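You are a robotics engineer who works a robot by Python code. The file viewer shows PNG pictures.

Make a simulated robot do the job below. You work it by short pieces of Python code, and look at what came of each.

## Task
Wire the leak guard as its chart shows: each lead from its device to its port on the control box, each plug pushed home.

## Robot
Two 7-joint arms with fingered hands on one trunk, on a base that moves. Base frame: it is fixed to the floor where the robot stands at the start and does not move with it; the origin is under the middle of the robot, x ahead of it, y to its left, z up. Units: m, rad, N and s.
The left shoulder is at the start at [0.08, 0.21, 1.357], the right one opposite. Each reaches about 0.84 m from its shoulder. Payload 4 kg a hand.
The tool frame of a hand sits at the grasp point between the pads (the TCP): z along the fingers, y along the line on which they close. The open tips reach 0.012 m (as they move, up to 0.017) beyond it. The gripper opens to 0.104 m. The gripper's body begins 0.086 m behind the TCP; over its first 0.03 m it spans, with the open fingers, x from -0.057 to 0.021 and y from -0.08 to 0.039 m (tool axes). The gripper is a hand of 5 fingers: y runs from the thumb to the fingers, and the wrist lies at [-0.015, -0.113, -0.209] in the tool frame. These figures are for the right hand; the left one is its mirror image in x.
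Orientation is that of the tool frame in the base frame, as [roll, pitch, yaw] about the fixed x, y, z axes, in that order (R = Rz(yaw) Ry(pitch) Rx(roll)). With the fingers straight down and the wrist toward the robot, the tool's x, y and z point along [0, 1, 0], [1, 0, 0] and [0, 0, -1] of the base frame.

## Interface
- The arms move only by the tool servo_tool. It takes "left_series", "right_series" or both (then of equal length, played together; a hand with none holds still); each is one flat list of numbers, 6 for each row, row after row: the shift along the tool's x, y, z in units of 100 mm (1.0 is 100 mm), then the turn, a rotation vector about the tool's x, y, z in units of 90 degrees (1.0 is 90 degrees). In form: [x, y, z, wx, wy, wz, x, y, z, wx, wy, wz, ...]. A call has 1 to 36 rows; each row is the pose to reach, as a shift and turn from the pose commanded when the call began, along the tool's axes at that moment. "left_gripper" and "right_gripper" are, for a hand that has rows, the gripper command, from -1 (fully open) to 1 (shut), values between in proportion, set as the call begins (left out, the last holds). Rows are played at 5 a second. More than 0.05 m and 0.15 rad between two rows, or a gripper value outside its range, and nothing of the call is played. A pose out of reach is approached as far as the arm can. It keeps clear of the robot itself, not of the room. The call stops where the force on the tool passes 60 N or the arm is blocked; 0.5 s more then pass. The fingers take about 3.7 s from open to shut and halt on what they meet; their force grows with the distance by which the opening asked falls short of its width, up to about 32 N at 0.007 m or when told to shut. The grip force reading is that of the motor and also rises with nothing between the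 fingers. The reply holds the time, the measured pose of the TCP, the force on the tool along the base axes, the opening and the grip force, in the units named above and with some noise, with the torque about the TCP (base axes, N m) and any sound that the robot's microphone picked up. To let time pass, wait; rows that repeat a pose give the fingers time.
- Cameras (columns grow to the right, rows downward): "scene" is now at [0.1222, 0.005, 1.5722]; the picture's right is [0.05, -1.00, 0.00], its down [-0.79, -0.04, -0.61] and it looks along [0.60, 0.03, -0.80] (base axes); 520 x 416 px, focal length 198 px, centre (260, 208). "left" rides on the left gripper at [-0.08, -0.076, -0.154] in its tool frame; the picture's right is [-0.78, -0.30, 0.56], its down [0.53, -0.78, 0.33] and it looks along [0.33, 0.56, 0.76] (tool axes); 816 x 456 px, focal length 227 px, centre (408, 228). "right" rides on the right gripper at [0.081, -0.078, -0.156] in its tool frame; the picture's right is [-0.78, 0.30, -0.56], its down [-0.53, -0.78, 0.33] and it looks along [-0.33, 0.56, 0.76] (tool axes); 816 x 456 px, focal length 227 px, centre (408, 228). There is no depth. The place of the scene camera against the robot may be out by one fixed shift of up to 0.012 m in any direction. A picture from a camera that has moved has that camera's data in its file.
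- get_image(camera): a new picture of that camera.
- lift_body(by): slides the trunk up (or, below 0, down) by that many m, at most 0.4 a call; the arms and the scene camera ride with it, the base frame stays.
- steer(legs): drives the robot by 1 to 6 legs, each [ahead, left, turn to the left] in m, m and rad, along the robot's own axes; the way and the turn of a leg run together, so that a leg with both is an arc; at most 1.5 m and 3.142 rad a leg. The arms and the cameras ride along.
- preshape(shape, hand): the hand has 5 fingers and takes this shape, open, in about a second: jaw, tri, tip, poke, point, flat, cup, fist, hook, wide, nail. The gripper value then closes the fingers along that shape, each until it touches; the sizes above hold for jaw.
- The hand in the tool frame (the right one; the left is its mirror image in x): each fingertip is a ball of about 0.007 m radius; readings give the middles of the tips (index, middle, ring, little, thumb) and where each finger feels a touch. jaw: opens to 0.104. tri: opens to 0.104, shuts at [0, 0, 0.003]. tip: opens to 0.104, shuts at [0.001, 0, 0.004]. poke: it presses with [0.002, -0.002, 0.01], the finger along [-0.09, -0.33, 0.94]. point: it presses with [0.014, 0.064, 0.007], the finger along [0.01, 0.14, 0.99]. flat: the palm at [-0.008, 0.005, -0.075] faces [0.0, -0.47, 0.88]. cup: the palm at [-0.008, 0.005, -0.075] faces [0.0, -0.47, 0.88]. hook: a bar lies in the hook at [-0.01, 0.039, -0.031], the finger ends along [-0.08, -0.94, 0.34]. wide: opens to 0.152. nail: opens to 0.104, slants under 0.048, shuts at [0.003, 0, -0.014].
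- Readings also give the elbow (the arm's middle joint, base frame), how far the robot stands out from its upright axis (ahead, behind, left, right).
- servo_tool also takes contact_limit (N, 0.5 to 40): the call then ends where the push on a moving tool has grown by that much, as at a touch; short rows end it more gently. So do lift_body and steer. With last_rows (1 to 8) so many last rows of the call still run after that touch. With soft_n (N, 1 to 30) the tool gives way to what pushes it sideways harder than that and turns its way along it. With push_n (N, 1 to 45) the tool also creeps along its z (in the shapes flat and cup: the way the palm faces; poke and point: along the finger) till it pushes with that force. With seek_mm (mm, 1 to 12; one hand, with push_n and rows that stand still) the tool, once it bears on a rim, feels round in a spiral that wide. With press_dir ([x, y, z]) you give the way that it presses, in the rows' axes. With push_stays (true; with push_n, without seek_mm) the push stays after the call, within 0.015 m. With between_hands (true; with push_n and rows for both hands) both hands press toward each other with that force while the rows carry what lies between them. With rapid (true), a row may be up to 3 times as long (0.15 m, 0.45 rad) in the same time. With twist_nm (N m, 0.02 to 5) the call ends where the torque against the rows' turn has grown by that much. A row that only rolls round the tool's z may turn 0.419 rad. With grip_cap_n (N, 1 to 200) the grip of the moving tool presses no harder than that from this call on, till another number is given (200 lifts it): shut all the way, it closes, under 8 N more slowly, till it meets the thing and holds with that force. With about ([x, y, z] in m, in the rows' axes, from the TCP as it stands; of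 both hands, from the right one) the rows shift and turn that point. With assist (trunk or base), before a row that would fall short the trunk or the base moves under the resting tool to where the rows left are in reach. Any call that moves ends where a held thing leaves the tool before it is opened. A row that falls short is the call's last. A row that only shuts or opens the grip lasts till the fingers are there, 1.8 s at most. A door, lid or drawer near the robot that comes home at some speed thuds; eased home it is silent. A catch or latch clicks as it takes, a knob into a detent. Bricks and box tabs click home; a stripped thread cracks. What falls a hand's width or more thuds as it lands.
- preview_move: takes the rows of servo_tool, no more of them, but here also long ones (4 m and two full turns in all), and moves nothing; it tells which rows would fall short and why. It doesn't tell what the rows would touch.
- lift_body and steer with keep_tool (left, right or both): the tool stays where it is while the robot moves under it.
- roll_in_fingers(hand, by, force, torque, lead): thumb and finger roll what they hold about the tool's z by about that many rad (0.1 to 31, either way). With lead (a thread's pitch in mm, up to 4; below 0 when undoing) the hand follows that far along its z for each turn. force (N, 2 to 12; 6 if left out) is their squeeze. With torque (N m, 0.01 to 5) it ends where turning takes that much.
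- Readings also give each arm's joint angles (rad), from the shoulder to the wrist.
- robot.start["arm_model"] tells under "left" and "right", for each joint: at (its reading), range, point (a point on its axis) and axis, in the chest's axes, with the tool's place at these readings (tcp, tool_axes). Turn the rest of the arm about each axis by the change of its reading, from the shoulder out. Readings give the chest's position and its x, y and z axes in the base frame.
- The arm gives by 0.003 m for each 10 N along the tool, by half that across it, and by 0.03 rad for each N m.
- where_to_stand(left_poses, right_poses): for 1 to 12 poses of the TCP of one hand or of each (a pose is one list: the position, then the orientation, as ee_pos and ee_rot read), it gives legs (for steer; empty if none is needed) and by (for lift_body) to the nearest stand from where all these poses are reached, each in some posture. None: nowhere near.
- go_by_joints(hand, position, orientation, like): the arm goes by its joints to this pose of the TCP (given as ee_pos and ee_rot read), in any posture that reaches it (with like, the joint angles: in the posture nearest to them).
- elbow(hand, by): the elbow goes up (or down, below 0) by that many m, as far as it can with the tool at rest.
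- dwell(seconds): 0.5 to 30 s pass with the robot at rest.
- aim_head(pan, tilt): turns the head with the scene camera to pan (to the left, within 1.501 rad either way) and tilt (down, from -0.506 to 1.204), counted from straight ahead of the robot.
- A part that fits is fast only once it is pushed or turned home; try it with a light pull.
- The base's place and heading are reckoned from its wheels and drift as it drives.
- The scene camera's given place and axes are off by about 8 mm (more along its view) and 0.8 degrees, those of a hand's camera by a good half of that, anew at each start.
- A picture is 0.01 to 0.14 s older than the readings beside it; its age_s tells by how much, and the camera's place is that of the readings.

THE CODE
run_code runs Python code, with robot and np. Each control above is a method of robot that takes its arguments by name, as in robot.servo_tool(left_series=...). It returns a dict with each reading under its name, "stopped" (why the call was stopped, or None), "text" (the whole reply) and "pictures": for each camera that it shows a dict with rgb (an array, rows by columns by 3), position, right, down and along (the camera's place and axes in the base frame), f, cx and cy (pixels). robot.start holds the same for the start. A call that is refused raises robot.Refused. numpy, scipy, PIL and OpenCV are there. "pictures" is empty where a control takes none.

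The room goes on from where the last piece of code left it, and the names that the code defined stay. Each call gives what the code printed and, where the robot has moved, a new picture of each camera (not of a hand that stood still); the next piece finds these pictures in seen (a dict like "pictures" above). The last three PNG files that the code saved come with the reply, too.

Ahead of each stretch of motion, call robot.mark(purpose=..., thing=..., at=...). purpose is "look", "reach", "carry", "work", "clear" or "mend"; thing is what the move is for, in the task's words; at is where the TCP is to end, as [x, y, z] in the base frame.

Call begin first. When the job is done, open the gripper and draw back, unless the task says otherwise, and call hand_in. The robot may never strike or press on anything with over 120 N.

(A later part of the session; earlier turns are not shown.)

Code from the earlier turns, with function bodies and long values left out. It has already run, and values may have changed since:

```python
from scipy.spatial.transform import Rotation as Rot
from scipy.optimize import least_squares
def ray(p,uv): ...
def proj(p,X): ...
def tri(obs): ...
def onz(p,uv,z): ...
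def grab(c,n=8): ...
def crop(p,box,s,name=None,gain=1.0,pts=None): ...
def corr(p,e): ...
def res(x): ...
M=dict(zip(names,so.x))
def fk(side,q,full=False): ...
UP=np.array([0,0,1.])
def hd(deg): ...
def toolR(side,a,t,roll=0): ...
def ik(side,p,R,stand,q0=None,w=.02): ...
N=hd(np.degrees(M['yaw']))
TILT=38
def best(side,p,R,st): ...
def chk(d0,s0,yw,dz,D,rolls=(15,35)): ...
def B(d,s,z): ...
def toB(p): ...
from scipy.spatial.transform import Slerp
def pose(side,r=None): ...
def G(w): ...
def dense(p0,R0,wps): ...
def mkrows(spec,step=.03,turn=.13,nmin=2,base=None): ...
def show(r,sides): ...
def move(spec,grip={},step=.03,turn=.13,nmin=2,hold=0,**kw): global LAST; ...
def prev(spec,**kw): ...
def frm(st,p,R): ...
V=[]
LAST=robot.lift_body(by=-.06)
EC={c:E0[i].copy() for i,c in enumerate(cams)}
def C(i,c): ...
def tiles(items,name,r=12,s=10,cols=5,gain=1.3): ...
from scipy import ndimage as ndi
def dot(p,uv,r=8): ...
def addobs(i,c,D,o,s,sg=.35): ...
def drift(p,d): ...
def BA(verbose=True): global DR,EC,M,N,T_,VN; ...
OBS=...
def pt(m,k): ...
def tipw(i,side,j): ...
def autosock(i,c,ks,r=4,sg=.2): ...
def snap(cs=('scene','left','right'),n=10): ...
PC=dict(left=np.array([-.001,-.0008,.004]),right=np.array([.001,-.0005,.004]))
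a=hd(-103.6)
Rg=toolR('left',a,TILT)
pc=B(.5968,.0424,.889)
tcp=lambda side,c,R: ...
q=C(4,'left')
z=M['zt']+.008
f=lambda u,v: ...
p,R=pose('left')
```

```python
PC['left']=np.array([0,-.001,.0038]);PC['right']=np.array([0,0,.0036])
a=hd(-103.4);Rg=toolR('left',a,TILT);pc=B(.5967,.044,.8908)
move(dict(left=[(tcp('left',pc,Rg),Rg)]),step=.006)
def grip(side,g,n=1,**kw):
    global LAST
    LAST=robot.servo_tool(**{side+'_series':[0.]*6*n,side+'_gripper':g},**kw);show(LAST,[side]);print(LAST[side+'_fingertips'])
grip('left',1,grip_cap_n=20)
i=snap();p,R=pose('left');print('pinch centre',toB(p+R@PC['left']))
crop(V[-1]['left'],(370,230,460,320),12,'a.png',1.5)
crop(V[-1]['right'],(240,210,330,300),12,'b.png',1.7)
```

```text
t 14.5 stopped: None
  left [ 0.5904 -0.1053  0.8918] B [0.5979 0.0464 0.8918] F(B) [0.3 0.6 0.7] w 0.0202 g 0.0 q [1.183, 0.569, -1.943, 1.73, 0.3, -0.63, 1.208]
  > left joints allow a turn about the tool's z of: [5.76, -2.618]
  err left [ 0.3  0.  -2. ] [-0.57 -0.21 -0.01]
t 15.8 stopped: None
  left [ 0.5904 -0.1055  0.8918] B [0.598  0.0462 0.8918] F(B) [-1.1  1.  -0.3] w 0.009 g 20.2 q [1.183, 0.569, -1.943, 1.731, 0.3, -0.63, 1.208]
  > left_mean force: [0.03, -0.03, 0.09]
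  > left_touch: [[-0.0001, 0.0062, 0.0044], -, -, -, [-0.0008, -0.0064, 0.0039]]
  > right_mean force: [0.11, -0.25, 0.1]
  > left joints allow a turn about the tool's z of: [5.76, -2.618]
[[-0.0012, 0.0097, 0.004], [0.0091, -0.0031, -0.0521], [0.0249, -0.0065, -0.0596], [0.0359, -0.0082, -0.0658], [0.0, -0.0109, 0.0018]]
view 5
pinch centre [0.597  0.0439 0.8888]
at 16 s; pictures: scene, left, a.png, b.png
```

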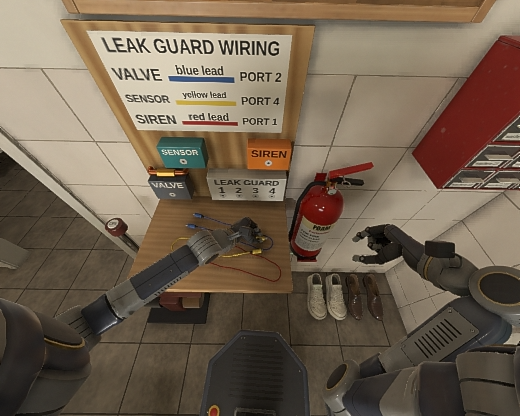

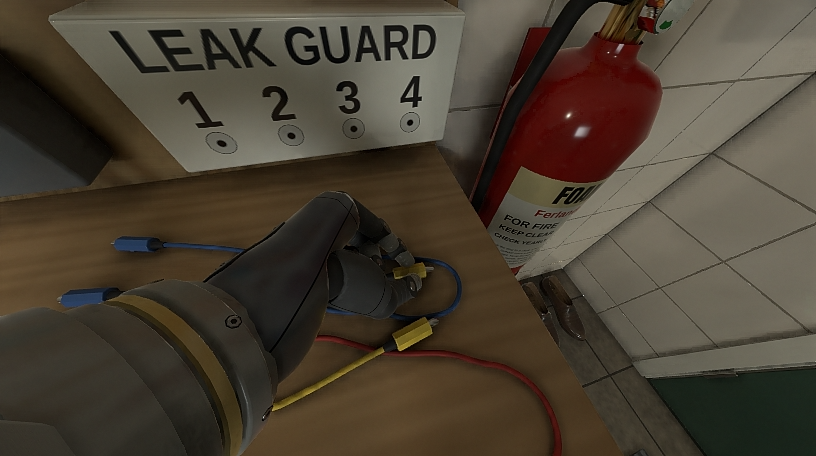

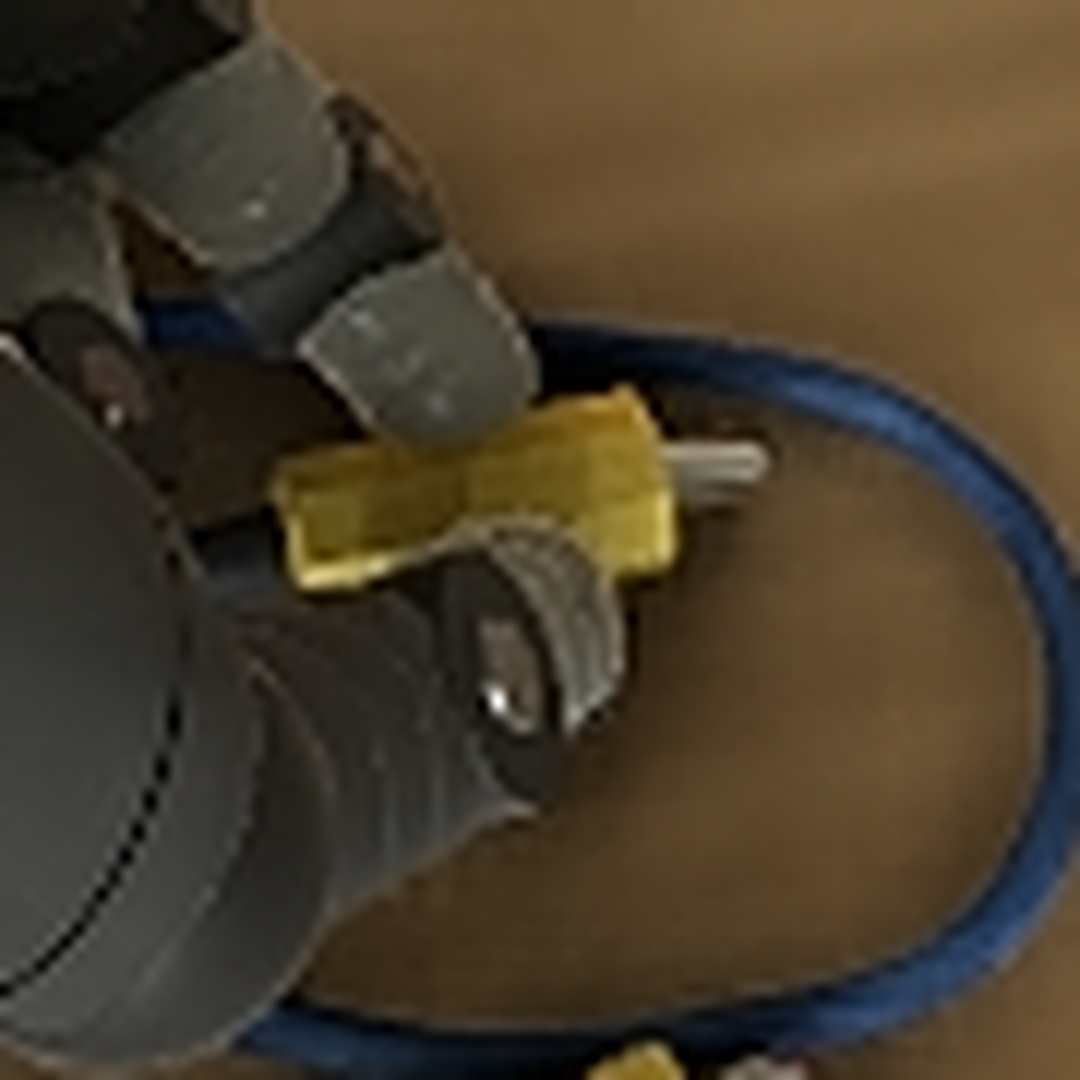

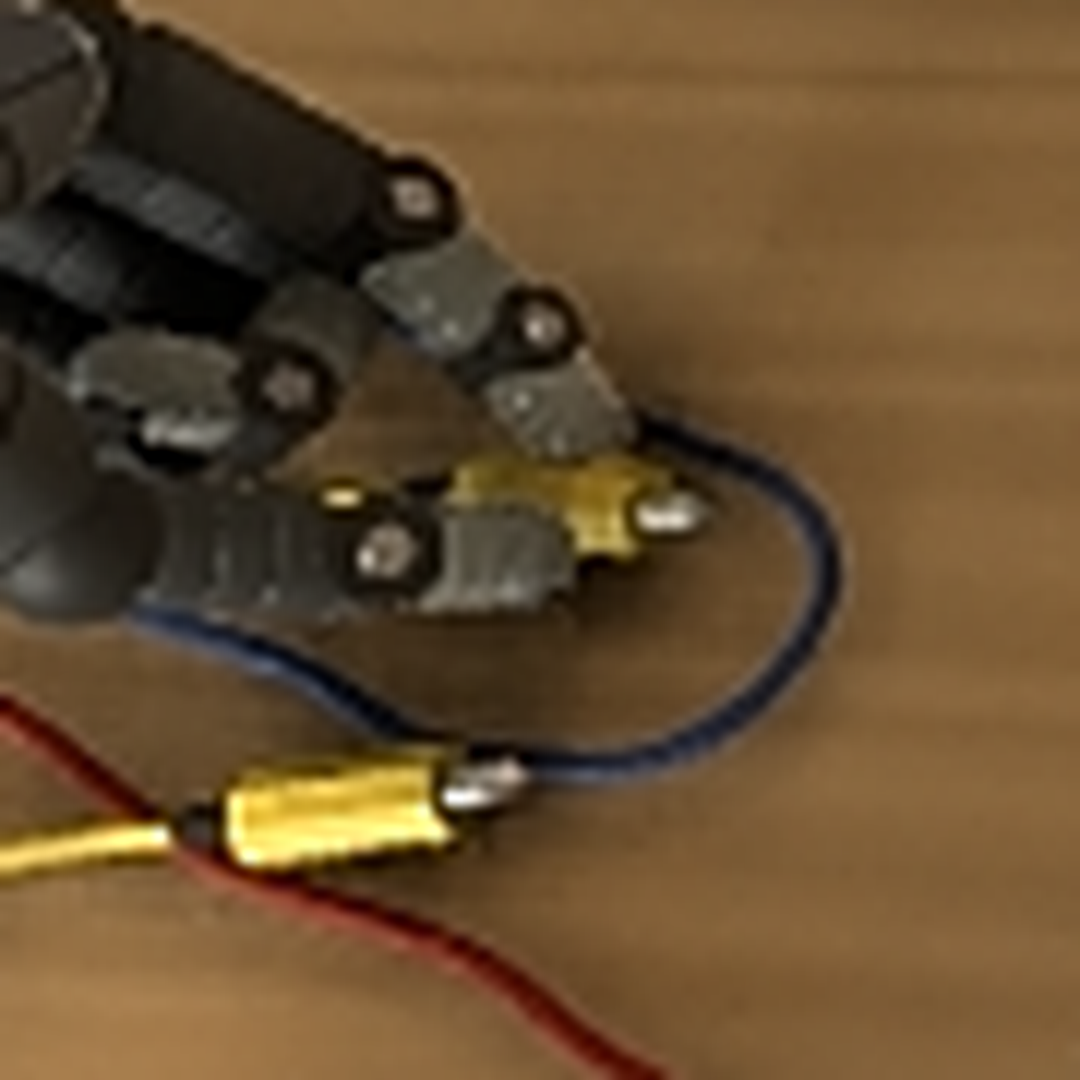

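```python
it=autosock(5,'left',['p1','p2','p3','p4'])
Ri=toolR('left',N,TILT,-25);s4=pt(M,'p4');pre=tcp('left',s4-N*(.0235+.015),Ri)
p,R=pose('left');Rm=Slerp([0,1],Rot.from_matrix([R,Ri]))
spec=dict(left=[(p+UP*.025,R),(p*.35+pre*.65+UP*.02,Rm(.75).as_matrix()),(pre,Ri)])
r=prev(spec,turn=.11)
if r['text'].startswith('every row'):
    robot.mark(purpose='carry',thing='yellow lead to port 4',at=pre.tolist())
    move(spec,turn=.11);i=snap();print(LAST['left_fingertips'])
    crop(V[-1]['left'],(370,210,490,320),10,'a.png',1.5,pts=[proj(C(-1,'left'),s4)])
    crop(V[-1]['right'],(265,130,365,220),11,'b.png',1.5,pts=[proj(C(-1,'right'),s4)])
```

```text
26 rows: every row is in reach
left fingertips at the last pose, as now bent (base frame): [[0.681, -0.163, 0.945], [0.641, -0.149, 0.985], [0.623, -0.149, 0.984], [0.61, -0.148, 0.982], [0.674, -0.181, 0.955]]
t 21.5 stopped: None
  left [ 0.6764 -0.1708  0.9507] B [0.6976 0.0047 0.9507] F(B) [-1.   0.4 -0.5] w 0.0073 g 19.7 q [-0.201, 0.721, -0.82, 1.265, -0.099, -1.737, 2.852]
  > left_touch: [[0.0001, 0.0058, 0.0034], -, -, -, [0.0009, -0.0071, 0.0037]]
  > left joints allow a turn about the tool's z of: [3.84, -2.793]
  err left [ 0.4 -1.2  0.1] [ 0.23 -0.1  -0.15]
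view 6
[[-0.0012, 0.0097, 0.004], [0.0078, -0.0016, -0.0581], [0.025, -0.0043, -0.0661], [0.0371, -0.0052, -0.0711], [0.0, -0.0109, 0.0018]]
at 22 s; pictures: scene, left, a.png, b.png
```

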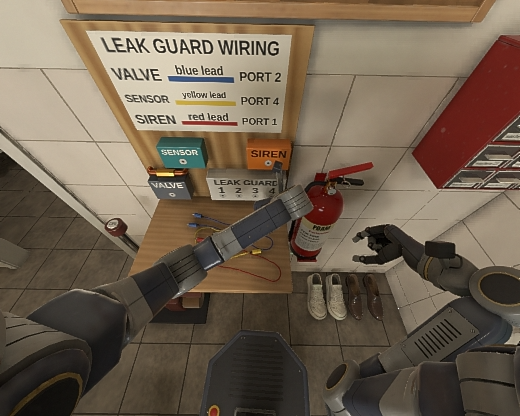

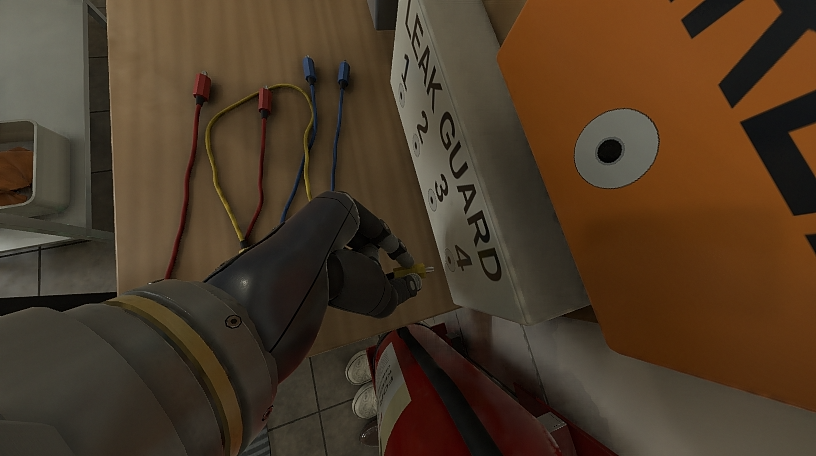

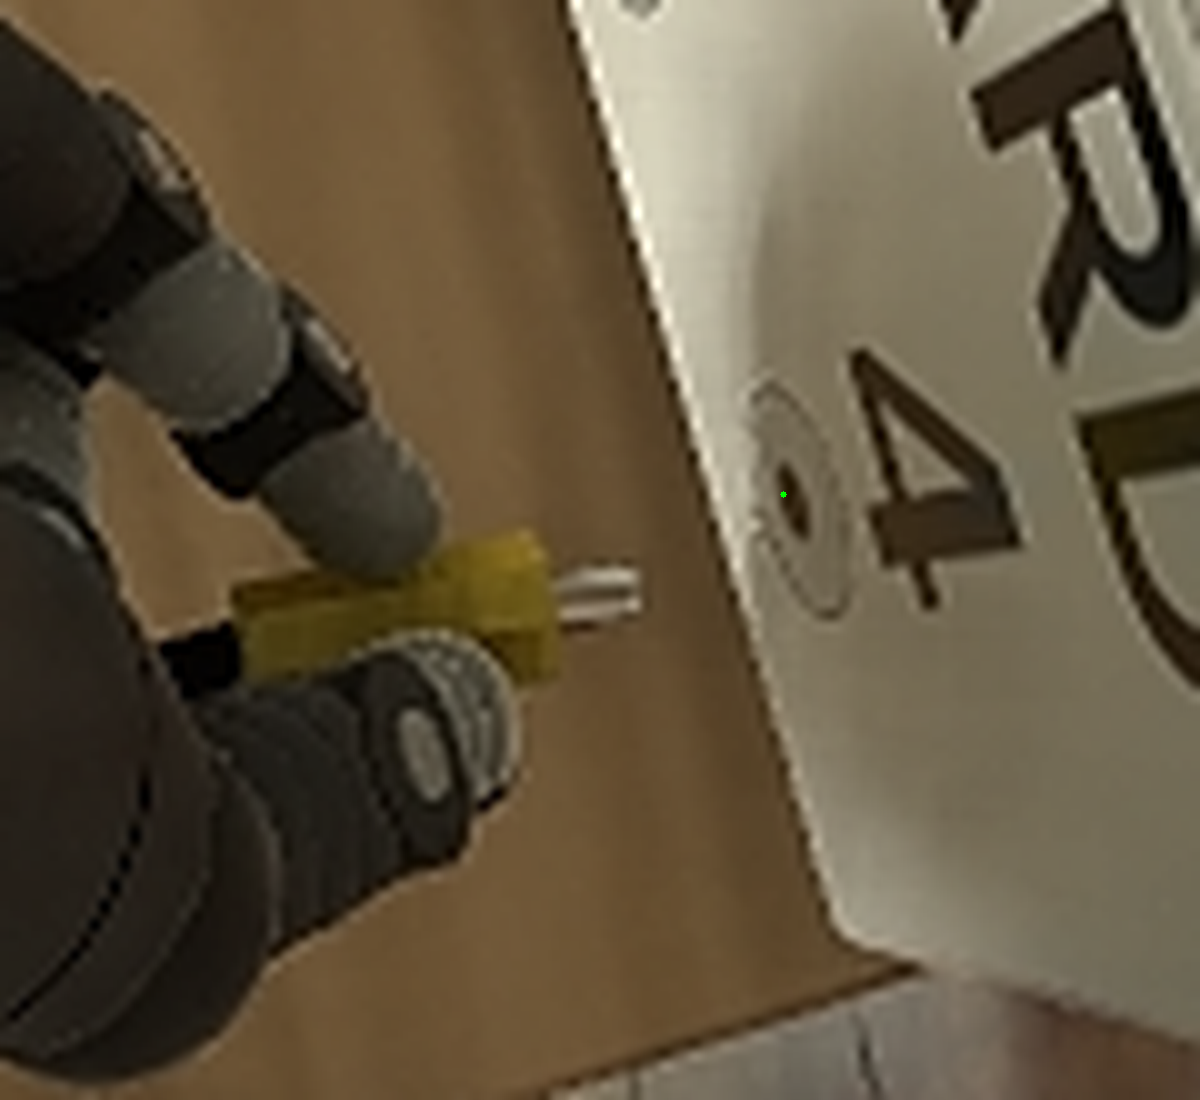

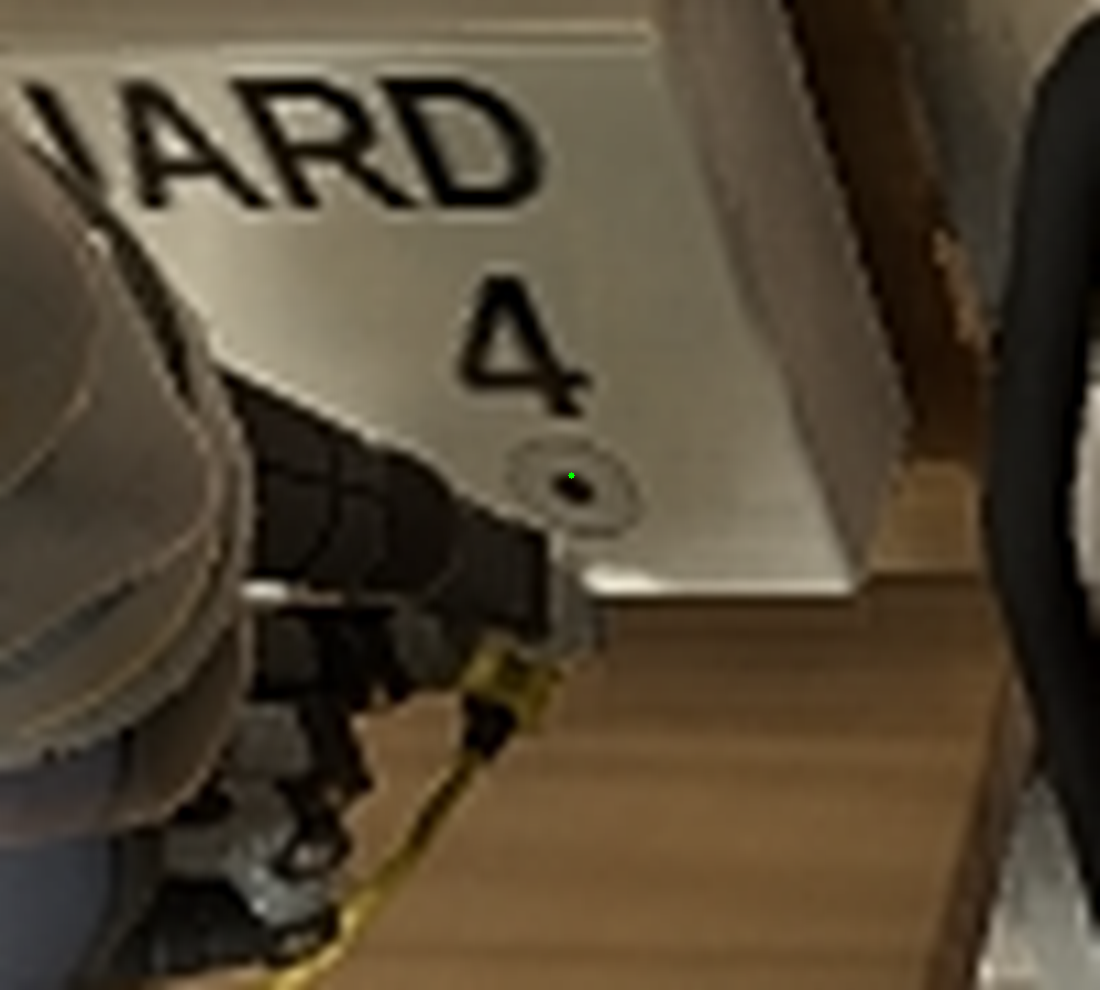

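```python
it=autosock(6,'left',['p2','p3','p4'],3,.25)+autosock(6,'right',['p4'],2)
def bigdot(p,uv,r=22,th=None):
    g=np.asarray(p['rgb'],float).max(2);x,y=int(uv[0]),int(uv[1]);g=g[y-r:y+r,x-r:x+r];t=(g[r,r]+np.median(g))/2
    lab,_=ndi.label(g<t);m=lab==lab[r,r];j,i=ndi.center_of_mass(m);return np.array([x-r+i+.5,y-r+j+.5]),m.sum()
uv,ar=bigdot(V[6]['left'],(609,151));OBS.append((6,'left','siren',uv,.5));print(uv,ar)
BA()
PL=dict(tip=.0226,front=.014,mid=0,back=-.014,rel=-.0245)
def fitplug(side,i,kps,tilt=TILT,sp=2.5,quiet=False):
    p,R=pose(side,V[i]['r']);t=np.radians(tilt);sx=1 if side=='right' else -1
    a0=np.array([sx*np.cos(t),0,np.sin(t)]);u0=np.array([sx*np.sin(t),0,-np.cos(t)]);y0=np.array([0,1.,0])
    def mod(x):
        a=a0+np.radians(x[3])*y0+np.radians(x[4])*u0;return PC[side]+(x[0]*a0+x[1]*y0+x[2]*u0)/1000,a/np.linalg.norm(a)
    def cam(c):
        e=EC[c]+(np.r_[VN[i,c],0] if (i,c) in VN and c!=side else 0);return corr(V[i][c],e)
    def f(x):
        c0,a=mod(x);return np.concatenate([(proj(cam(c),p+R@(c0+a*PL[k]))-uv)/(.3 if c==side else .7) for c,k,uv in kps]+[x/[5,.8,.9,6,sp]])
    s=least_squares(f,np.zeros(5));print('plug along,side,up mm; yaw,pitch deg',s.x,'res',np.round(s.fun[:-5],1));return mod(s.x)
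K=lambda c,o,s,**D:[(c,k,np.array(v)/s+o) for k,v in D.items()]
c0,a0=fitplug('left',6,K('left',[370,210],10,tip=(642,590),front=(548,604),back=(242,654))+K('right',[265,130],11,back=(497,705),rel=(475,757)))
fitplug('left',5,K('left',[370,230],12,tip=(772,463),front=(655,480),back=(288,537))+K('right',[240,210],12,tip=(705,510),front=(650,508)))
p,R=pose('left');print('tip',toB(p+R@(c0+a0*PL['tip'])),'dir',toB(R@a0),'socket',toB(pt(M,'p4')))
q=C(6,'left');print(proj(q,pt(M,'p4')),[o[3] for o in OBS if o[:3]==(6,'left','p4')],VN[6,'left'])
for i in (0,1,3,4,5,6):
    p,R=pose('left',V[i]['r']);print((V[i]['left']['position']-p)@R,V[i]['left']['along']@R)
```

```text
[609.6926 151.1433] 457
rms 0.6899675690418658 [((2, 'scene', 'vTR'), [-1.3, 0.7]), ((3, 'scene', 'p2'), [-0.5, 0.1])]
{'yaw': (-0.2549, 1.9), 'zt': (0.8804, 0.8), 'cd': (0.7384, 0.4), 'cs': (0.0941, 1.3), 'czs': (0.9478, 0.6), 'pp': (0.06, 0.1), 'vd': (0.7387, 0.7), 'vs': (0.3689, 1.5), 'vzs': (0.9478, 0.9), 'ed': (0.7384, 0.7), 'es': (0.2839, 1.4), 'ezs': (1.1032, 0.7), 'id': (0.7384, 0.5), 'is': (0.0241, 1.3), 'izs': (1.103, 0.5), 'yAd': (0.5968, 0.5), 'yAs': (0.0435, 1.2)}
[[-0.0014  0.0086  0.0094  0.0035  0.0057 -0.0147  0.0001]
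 [ 0.0014 -0.0026 -0.0142  0.0012  0.0009  0.0039  0.0009]
 [-0.     -0.0034 -0.0048  0.0021 -0.0045 -0.007   0.0006]] {0: array([-0.0006,  0.0009,  0.0001])}
plug along,side,up mm; yaw,pitch deg [-0.7913 -0.6493 -1.1153 -6.9849  1.6665] res [-0.3 -0.3  0.3  0.1 -0.   0.1 -0.7 -0.1 -0.9 -0.5]
plug along,side,up mm; yaw,pitch deg [ 0.8514 -0.1989 -0.2607 -7.0584  0.1266] res [-1.2 -0.2  0.7 -0.2  0.5 -0.1 -0.8  1.  -0.5  0.6]
tip [ 0.7216 -0.0002  0.9494] dir [ 0.992  -0.0996  0.0776] socket [0.7384 0.0041 0.9478]
[449.1235 259.8606] [array([449.3724, 260.2229])] [-0.0001 -0.0002  0.      0.0004 -0.0002 -0.    ]
[-0.082 -0.076 -0.153] [0.334  0.5545 0.7623]
[-0.0804 -0.0751 -0.1529] [0.3357 0.5547 0.7613]
[-0.0798 -0.0749 -0.153 ] [0.3322 0.5548 0.7627]
[-0.0798 -0.0761 -0.1522] [0.3339 0.5578 0.7598]
[-0.0817 -0.0768 -0.1538] [0.3357 0.554  0.7618]
[-0.0795 -0.0772 -0.1543] [0.3333 0.5563 0.7612]
at 22 s; pictures: none, as the robot has not moved
```

```python
for i in (1,3,4,5,6):
    print(i,V[i]['right']['position'],V[i]['right']['along'],V[i]['r']['right_ee_pos'],V[i]['r']['right_ee_rot'],dot(V[i]['right'],(317.6,174.8),2),V[i]['scene']['position'],V[i]['scene']['along'],V[i]['r']['chest position'])
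print({k:np.round(v*1000,1).tolist() for k,v in VN.items()})
for _ in range(3):
    g=robot.get_image(camera='left');print(g['pictures']['left']['position'],g['pictures']['left']['along'],g['taken'],g['text'][:100])
print(V[6]['left']['position'],V[6]['left']['sd'])
```

```text
1 [ 0.3343 -0.2919  1.2326] [ 0.5839 -0.1006 -0.8055] [0.4166, -0.3039, 1.0599] [3.139, -0.662, 1.05] [317.5519 174.8092] [ 0.2649 -0.0186  1.5123] [ 0.5875 -0.1511 -0.795 ] [0.1505, 0.0123, 1.2965]
3 [ 0.3341 -0.2917  1.2323] [ 0.5833 -0.1008 -0.806 ] [0.4163, -0.3038, 1.0596] [3.141, -0.662, 1.048] [317.5522 174.4491] [ 0.265  -0.0182  1.5127] [ 0.5875 -0.1513 -0.795 ] [0.1506, 0.0127, 1.2969]
4 [ 0.3343 -0.2919  1.2321] [ 0.5833 -0.1002 -0.8061] [0.4164, -0.3039, 1.0594] [-3.141, -0.665, 1.047] [317.513  174.4376] [ 0.265  -0.0184  1.5127] [ 0.5875 -0.1512 -0.795 ] [0.1506, 0.0125, 1.2969]
5 [ 0.334  -0.2919  1.2322] [ 0.5835 -0.1006 -0.8059] [0.4162, -0.3039, 1.0595] [3.141, -0.664, 1.047] [317.4919 174.4494] [ 0.2649 -0.0183  1.5127] [ 0.5876 -0.1512 -0.7949] [0.1505, 0.0125, 1.2969]
6 [ 0.3328 -0.2928  1.2307] [ 0.5832 -0.1004 -0.8061] [0.416, -0.305, 1.0604] [3.141, -0.664, 1.047] [317.1406 174.4809] [ 0.2652 -0.0196  1.5127] [ 0.5874 -0.1505 -0.7952] [0.1503, 0.0109, 1.2973]
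{(0, 'left'): [-0.5, 0.0, 0.3, -0.1, -0.5, -0.2], (0, 'right'): [-0.2, 0.2, -0.0, -0.3, -0.6, -0.3], (0, 'scene'): [0.1, -0.1, 0.0, 0.2, 0.3, 0.3], (1, 'left'): [0.3, -0.3, -0.3, 0.6, 0.7, -0.1], (1, 'right'): [0.3, -0.1, -0.0, 0.0, 0.4, 0.0], (1, 'scene'): [0.1, 0.0, 0.0, -0.2, 0.4, 0.2], (2, 'left'): [0.1, -0.0, 0.1, -0.0, 0.1, 0.0], (2, 'right'): [0.1, 0.2, 0.1, -0.6, 0.4, -0.1], (2, 'scene'): [-0.2, -0.0, -0.0, 0.2, -1.2, -0.3], (3, 'left'): [-0.1, 0.5, -0.2, -1.1, -0.6, 0.8], (3, 'right'): [-0.1, 0.2, -0.0, -0.4, -0.2, -0.3], (3, 'scene'): [0.1, 0.1, 0.0, -0.3, 0.5, -0.3], (4, 'left'): [0.3, 0.2, -0.1, -0.2, 0.5, 0.2], (5, 'left'): [-0.1, -0.2, 0.0, 0.4, 0.1, -0.5], (6, 'left'): [-0.1, -0.2, 0.0, 0.4, -0.2, -0.0], (6, 'right'): [-0.0, -0.5, -0.1, 1.7, -0.2, 0.5]}
[ 0.6453 -0.1613  1.1379] [ 0.2426  0.1102 -0.9638]  taken
[ 0.6453 -0.1613  1.1379] [ 0.2426  0.1102 -0.9638]  taken
[ 0.6453 -0.1613  1.1379] [ 0.2426  0.1102 -0.9638]  taken
[ 0.6453 -0.1613  1.1379] [0. 0. 0.]
at 22 s; pictures: none, as the robot has not moved
```

```python
def mount(side):
    ps=[];Rs=[]
    for d in V:
        if side in d:
            p,R=pose(side,d['r']);c=d[side];ps.append((c['position']-p)@R);Rs.append(R.T@np.stack([c['right'],c['down'],c['along']],1))
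    return np.median(ps,0),Rot.from_matrix(Rs).mean().as_matrix()
def CT(i,side):
    p,R=pose(side,V[i]['r']);mp,mR=mount(side);q=dict(V[i][side]);q['position']=p+R@mp;q['right'],q['down'],q['along']=(R@mR).T
    return corr(q,EC[side])
def fitplug(side,i,kps,tilt=TILT,sp=2.5,up0=0.):
    p,R=pose(side,V[i]['r']);t=np.radians(tilt);sx=1 if side=='right' else -1
    a0=np.array([sx*np.cos(t),0,np.sin(t)]);u0=np.array([sx*np.sin(t),0,-np.cos(t)]);y0=np.array([0,1.,0])
    def mod(x):
        a=a0+np.radians(x[3])*y0+np.radians(x[4])*u0;return PC[side]+(x[0]*a0+x[1]*y0+x[2]*u0)/1000,a/np.linalg.norm(a)
    Q={c:CT(i,c) if c==side else corr(V[i][c],EC[c]+(np.r_[VN[i,c],0] if (i,c) in VN else 0)) for c in {k[0] for k in kps}}
    def f(x):
        c0,a=mod(x);return np.concatenate([(proj(Q[c],p+R@(c0+a*PL[k]))-uv)/(.3 if c==side else .8) for c,k,uv in kps]+[(x-[0,0,up0,0,0])/[5,.8,.9,6,sp]])
    s=least_squares(f,np.zeros(5));print('plug along,side,up mm; yaw,pitch deg',s.x,'res',np.round(s.fun[:-5],1));return mod(s.x)
def sock(side,i,key,uv=None):
    q=CT(i,side);X=pt(M,key)
    if uv is None: uv=dot(V[i][side],proj(q,X),2)
    o,d=ray(q,uv);S_=o+d*((X-o)@d);print('socket seen',uv,toB(S_),'model',toB(X));return S_
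def aim(side,S_,c0,a0,gap):
    p,R=pose(side);a=R@a0;v=np.cross(a,N);Rn=Rot.from_rotvec(v/np.linalg.norm(v)*np.arcsin(np.linalg.norm(v))).as_matrix()@R
    return S_-N*gap-Rn@(c0+a0*PL['tip']),Rn
def tipnow(side,c0,a0,S_):
    p,R=pose(side);print('tip - socket (d,s,z) mm',np.round(toB(p+R@(c0+a0*PL['tip'])-S_)*1000,1),'dir',toB(R@a0))
c0,a0=fitplug('left',6,K('left',[370,210],10,tip=(642,590),front=(548,604),back=(242,654))+K('right',[265,130],11,back=(497,705),rel=(475,757)),sp=1.5)
S4=sock('left',6,'p4');tipnow('left',c0,a0,S4)
move(dict(left=[aim('left',S4,c0,a0,.003)]),step=.008,turn=.06);i=snap()
S4=sock('left',i,'p4');tipnow('left',c0,a0,S4)
def plugpts(side,i,c0,a0,c=None):
    p,R=pose(side,V[i]['r']);q=CT(i,side) if c in(None,side) else C(i,c);return [proj(q,p+R@(c0+a0*l)) for l in list(PL.values())]
crop(V[i]['left'],(385,240,465,300),15,'a.png',1.5,pts=plugpts('left',i,c0,a0)+[proj(CT(i,'left'),S4-N*l) for l in(0,)])
crop(V[i]['right'],(290,155,345,205),18,'b.png',1.5,pts=plugpts('left',i,c0,a0,'right'))
```

```text
plug along,side,up mm; yaw,pitch deg [ 0.2875 -0.04   -1.1335 -6.7996  0.8685] res [-0.2 -0.2  0.3  0.1 -0.2  0.3 -0.8 -0.6 -1.  -1. ]
socket seen [449.3724 260.2229] [0.7392 0.0042 0.9481] model [0.7384 0.0041 0.9478]
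tip - socket (d,s,z) mm [-16.6  -3.9   0.7] dir [ 0.9927 -0.1025  0.0637]
t 23.0 stopped: None
  left [ 0.6884 -0.1721  0.9522] B [0.7096 0.007  0.9522] F(B) [-0.7  0.6  0.1] w 0.0073 g 20.0 q [-0.264, 0.81, -0.749, 1.126, -0.04, -1.777, 2.889]
  > left_touch: [[0.0004, 0.0059, 0.0036], -, -, -, [0.001, -0.0051, 0.0037]]
  > left joints allow a turn about the tool's z of: [6.283, -2.618]
  err left [-1.3  0.8  0.6] [ 0.23 -0.07 -0.13]
view 7
socket seen [437.6274 268.2163] [0.7385 0.0047 0.9479] model [0.7384 0.0041 0.9478]
tip - socket (d,s,z) mm [-3.7 -0.1  0.9] dir [ 1.     -0.0023  0.0001]
at 23 s; pictures: scene, left, a.png, b.png
```

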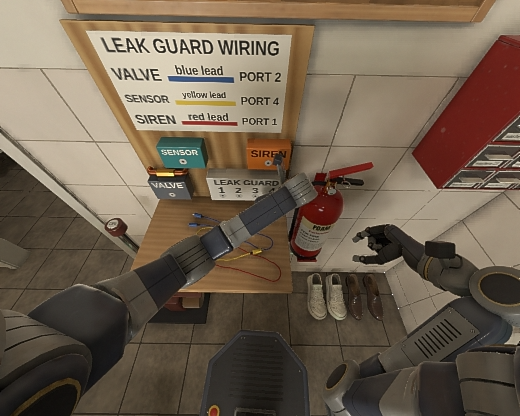

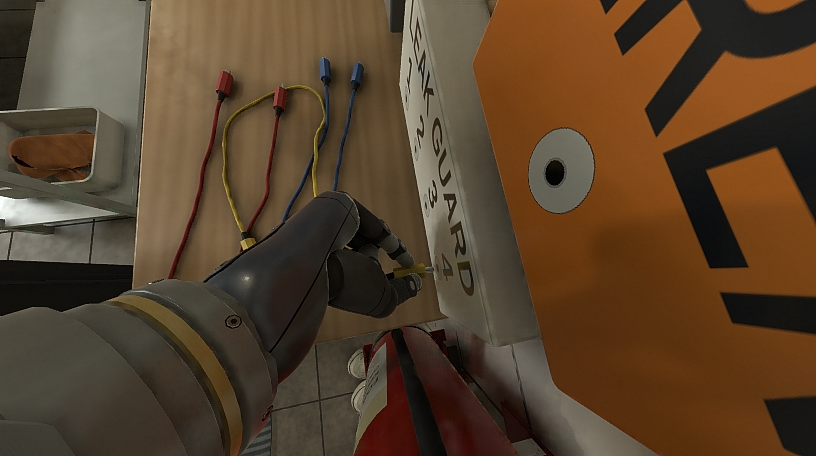

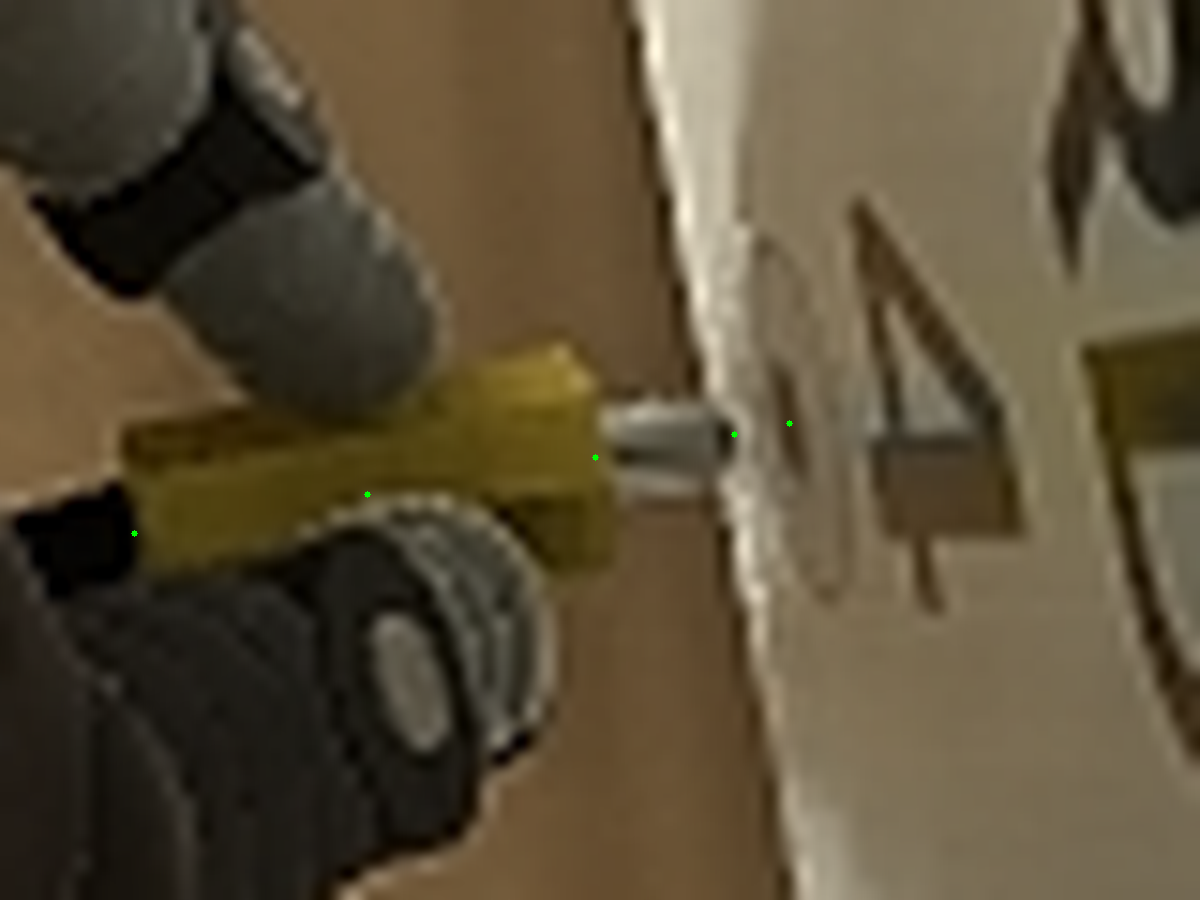

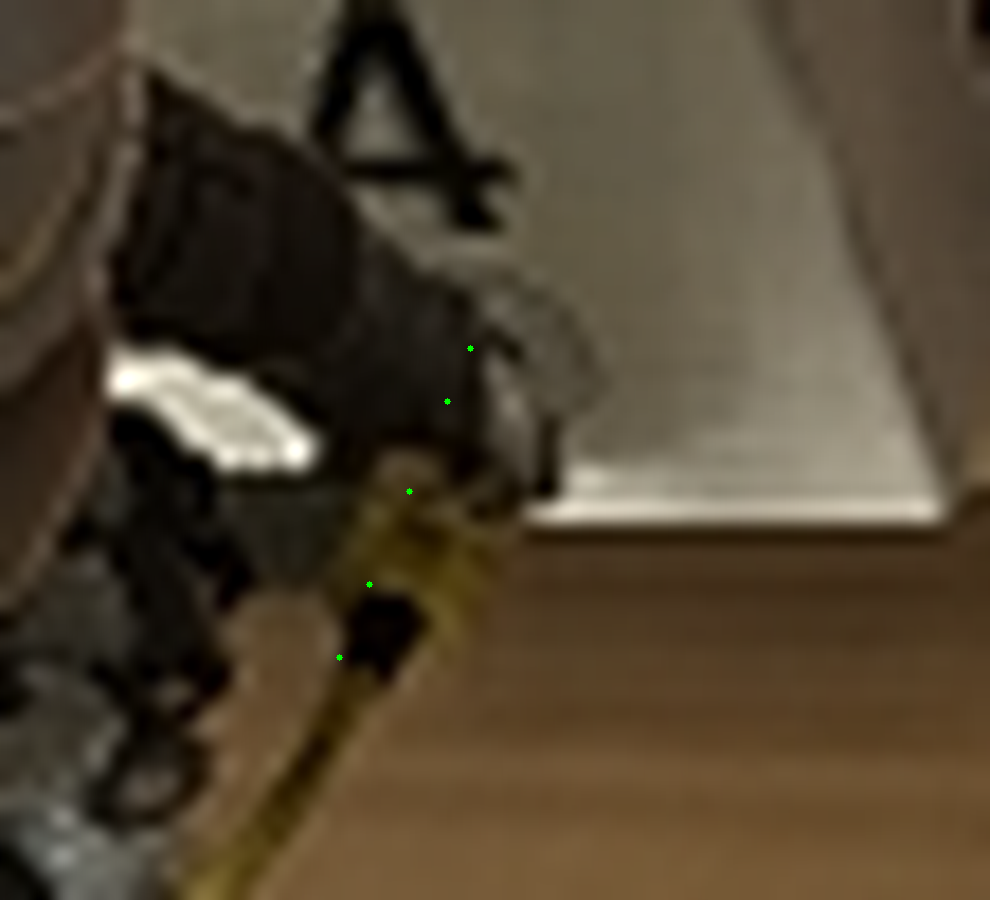

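```python
def line(side,d,n,hold=0,g=None,**kw):
    global LAST
    p,R=pose(side);dl=R.T@np.array(d)*10
    rows=[np.r_[dl*(k+1)/n,0,0,0] for k in range(n)]+[np.r_[dl,0,0,0]]*hold
    a={side+'_series':np.ravel(rows).tolist()}
    if g is not None:a[side+'_gripper']=g
    LAST=robot.servo_tool(**a,**kw);show(LAST,[side]);print('  moment',toB(np.array(LAST[side+'_moment'])))
robot.mark(purpose='work',thing='yellow lead plug into port 4',at=(pose('left')[0]+N*.0125).tolist())
line('left',N*.015,8,contact_limit=5);i=snap();tipnow('left',c0,a0,S4)
crop(V[i]['left'],(385,240,465,300),15,'a.png',1.8,pts=plugpts('left',i,c0,a0))
```

```text
t 25.3 stopped: stopped in row 7 (left hand): the force on the tool changed by as much as was asked; the commanded pose now lies on the row's line, as far along as the tool got
  left [ 0.6953 -0.1743  0.9533] B [0.7168 0.0066 0.9533] F(B) [-0.1 -0.8  1.1] w 0.0077 g 20.2 q [-0.267, 0.822, -0.742, 1.101, -0.04, -1.761, 2.88]
  > left_touch: [[-0.0007, 0.0056, 0.0044], -, -, -, [0.0006, -0.0057, 0.0044]]
  > left joints allow a turn about the tool's z of: [6.283, -2.443]
  > stopped in row 7 (left hand): the force on the tool changed by as much as was asked; the commanded pose now lies on the row's line, as far along as the tool got
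  moment [ 0.005  -0.0194 -0.03  ]
view 8
tip - socket (d,s,z) mm [ 3.5 -0.5  2. ] dir [ 1.     -0.0018  0.0023]
at 25 s; pictures: scene, left, a.png
```

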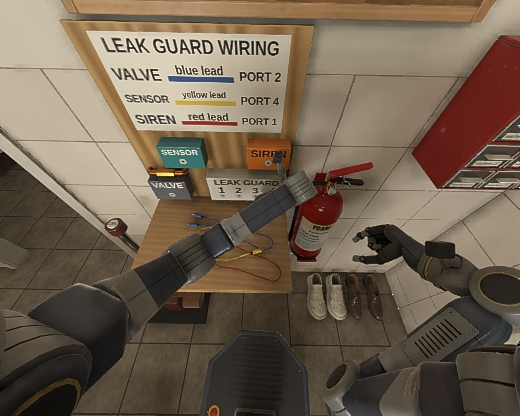

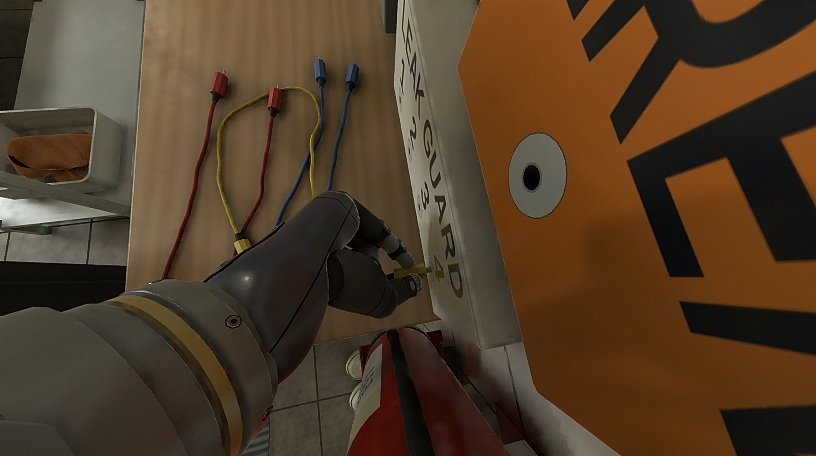

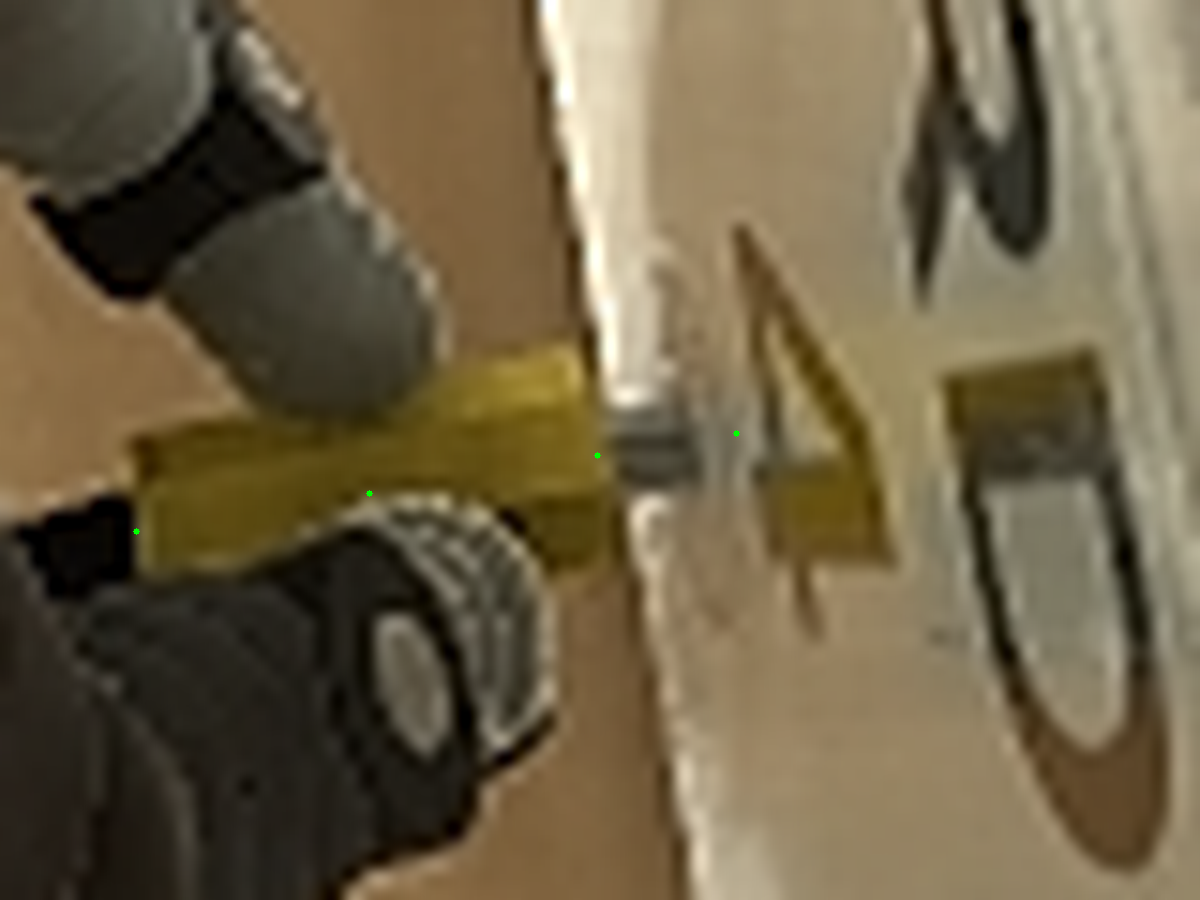

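```python
def press(side,f,n=6,d=(0,0,0),**kw):
    p,R=pose(side);line(side,np.array(d,float),1,hold=n-1,push_n=f,press_dir=(R.T@N).tolist(),**kw)
press('left',13,6,d=UP*.0007);i=snap();tipnow('left',c0,a0,S4)
crop(V[i]['left'],(385,240,465,300),15,'a.png',1.8,pts=plugpts('left',i,c0,a0))
crop(V[i]['right'],(290,155,345,205),18,'b.png',1.5,pts=plugpts('left',i,c0,a0,'right'))
```

```text
t 26.8 stopped: None
  left [ 0.7003 -0.1763  0.9535] B [0.7221 0.006  0.9535] F(B) [-8.6  1.8  2.8] w 0.0076 g 20.0 q [-0.272, 0.841, -0.731, 1.065, -0.031, -1.745, 2.869]
  > left_mean force: [-8.01, 3.11, 2.0]
  > left_touch: [[0.0, 0.0066, 0.004], -, -, -, [0.0017, -0.0058, 0.0041]]
  > right_mean force: [-0.04, -0.23, -0.1]
  > left joints allow a turn about the tool's z of: [6.283, -2.269]
  > heard: snap
  moment [ 0.0025 -0.0097 -0.02  ]
view 9
tip - socket (d,s,z) mm [ 8.9 -1.1  2.1] dir [ 1.      0.0002 -0.0027]
at 27 s; pictures: scene, left, a.png, b.png
```

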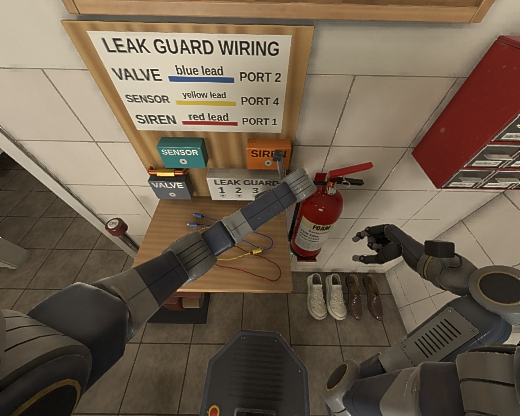

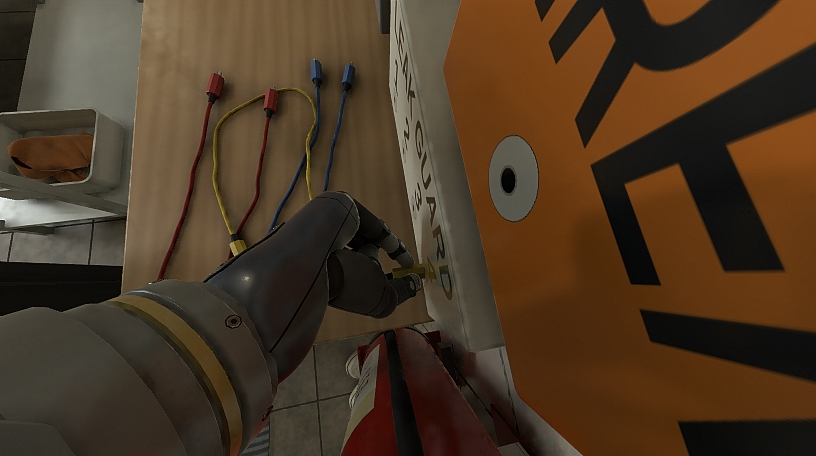

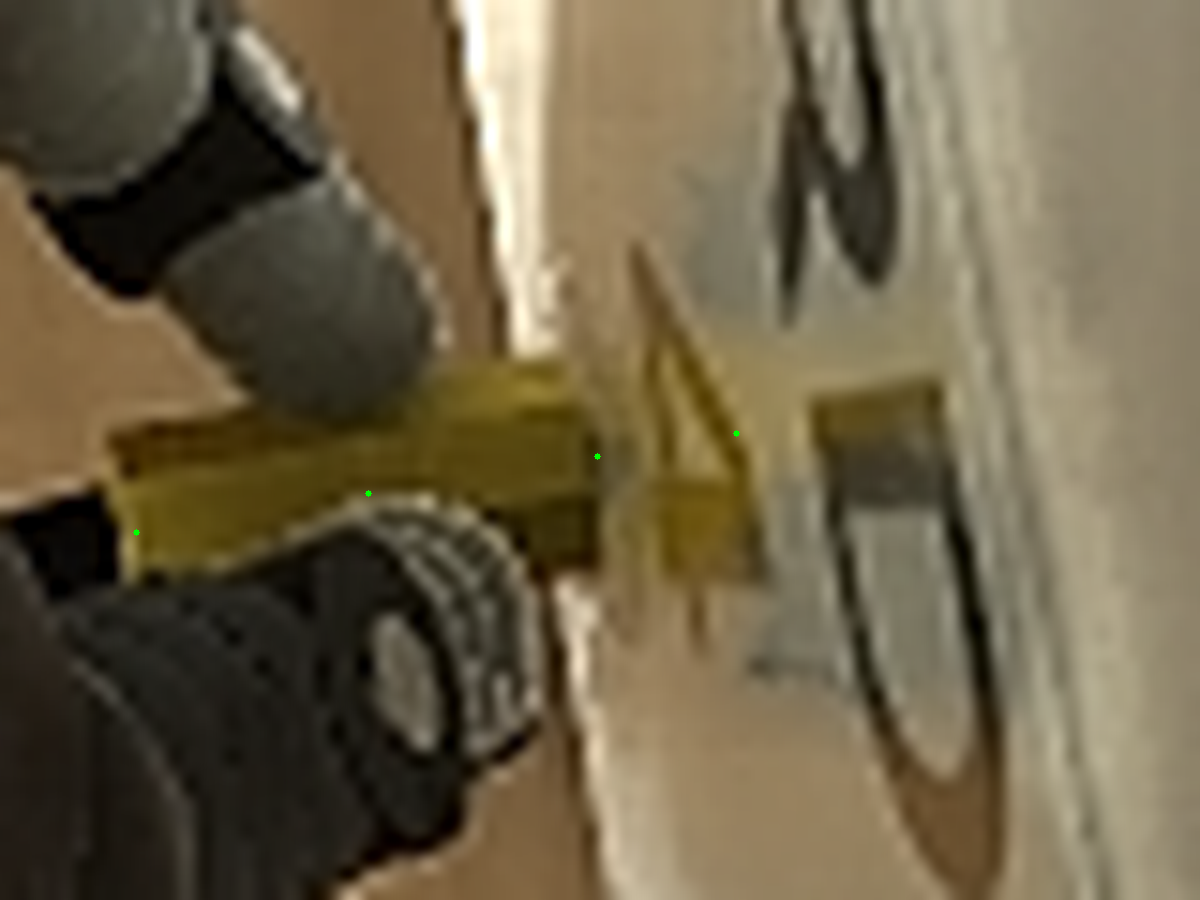

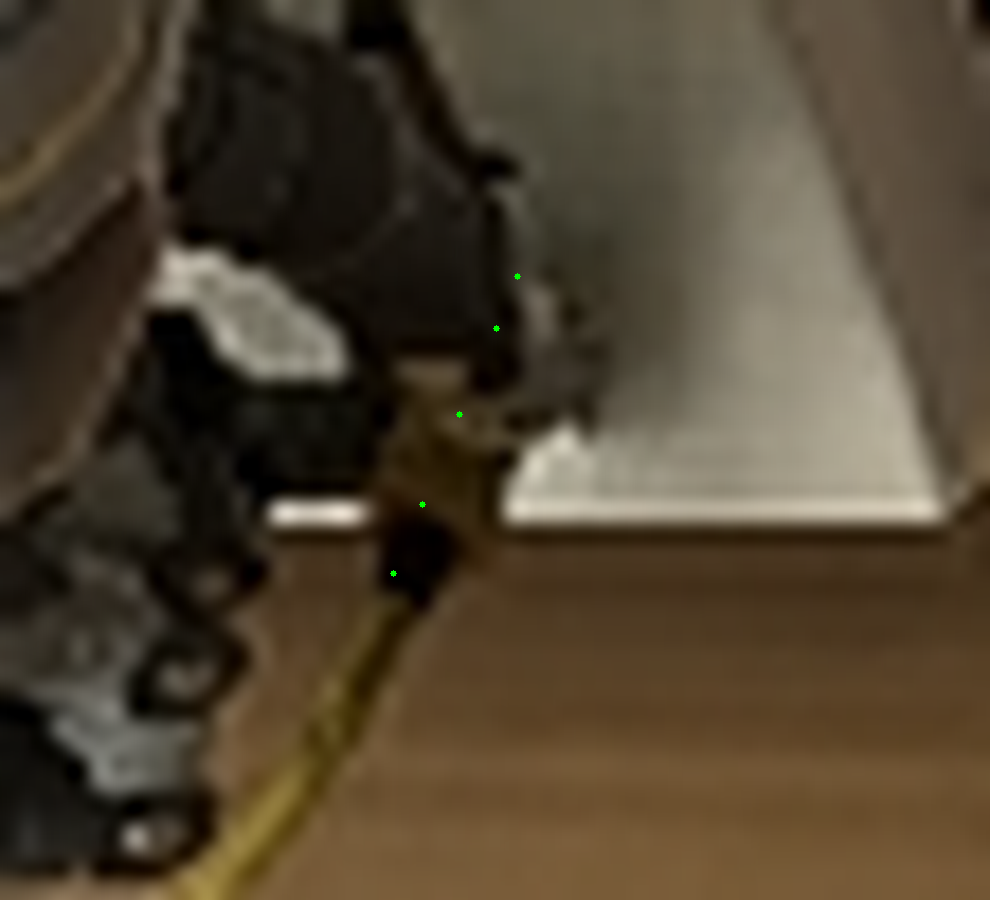

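```python
line('left',B(-.0033,.0006,.0006),2,hold=2);tipnow('left',c0,a0,S4);print(toB(np.array(LAST['left_mean force'])))
```

```text
t 27.8 stopped: None
  left [ 0.6994 -0.1734  0.9553] B [0.7205 0.0085 0.9553] F(B) [-1.4  2.3  4.1] w 0.0065 g 20.1 q [-0.267, 0.834, -0.733, 1.086, -0.038, -1.754, 2.871]
  > left_mean force: [-1.03, 2.37, 3.69]
  > left_touch: [[0.0022, 0.0038, 0.0081], -, -, -, [0.0013, -0.006, 0.008]]
  > right_mean force: [0.24, -0.24, 0.18]
  > left joints allow a turn about the tool's z of: [6.283, -2.443]
  moment [0.024  0.0269 0.02  ]
tip - socket (d,s,z) mm [7.3 1.4 4. ] dir [ 1.     -0.0033  0.002 ]
[-1.5943  2.0337  3.69  ]
at 28 s; pictures: scene
```

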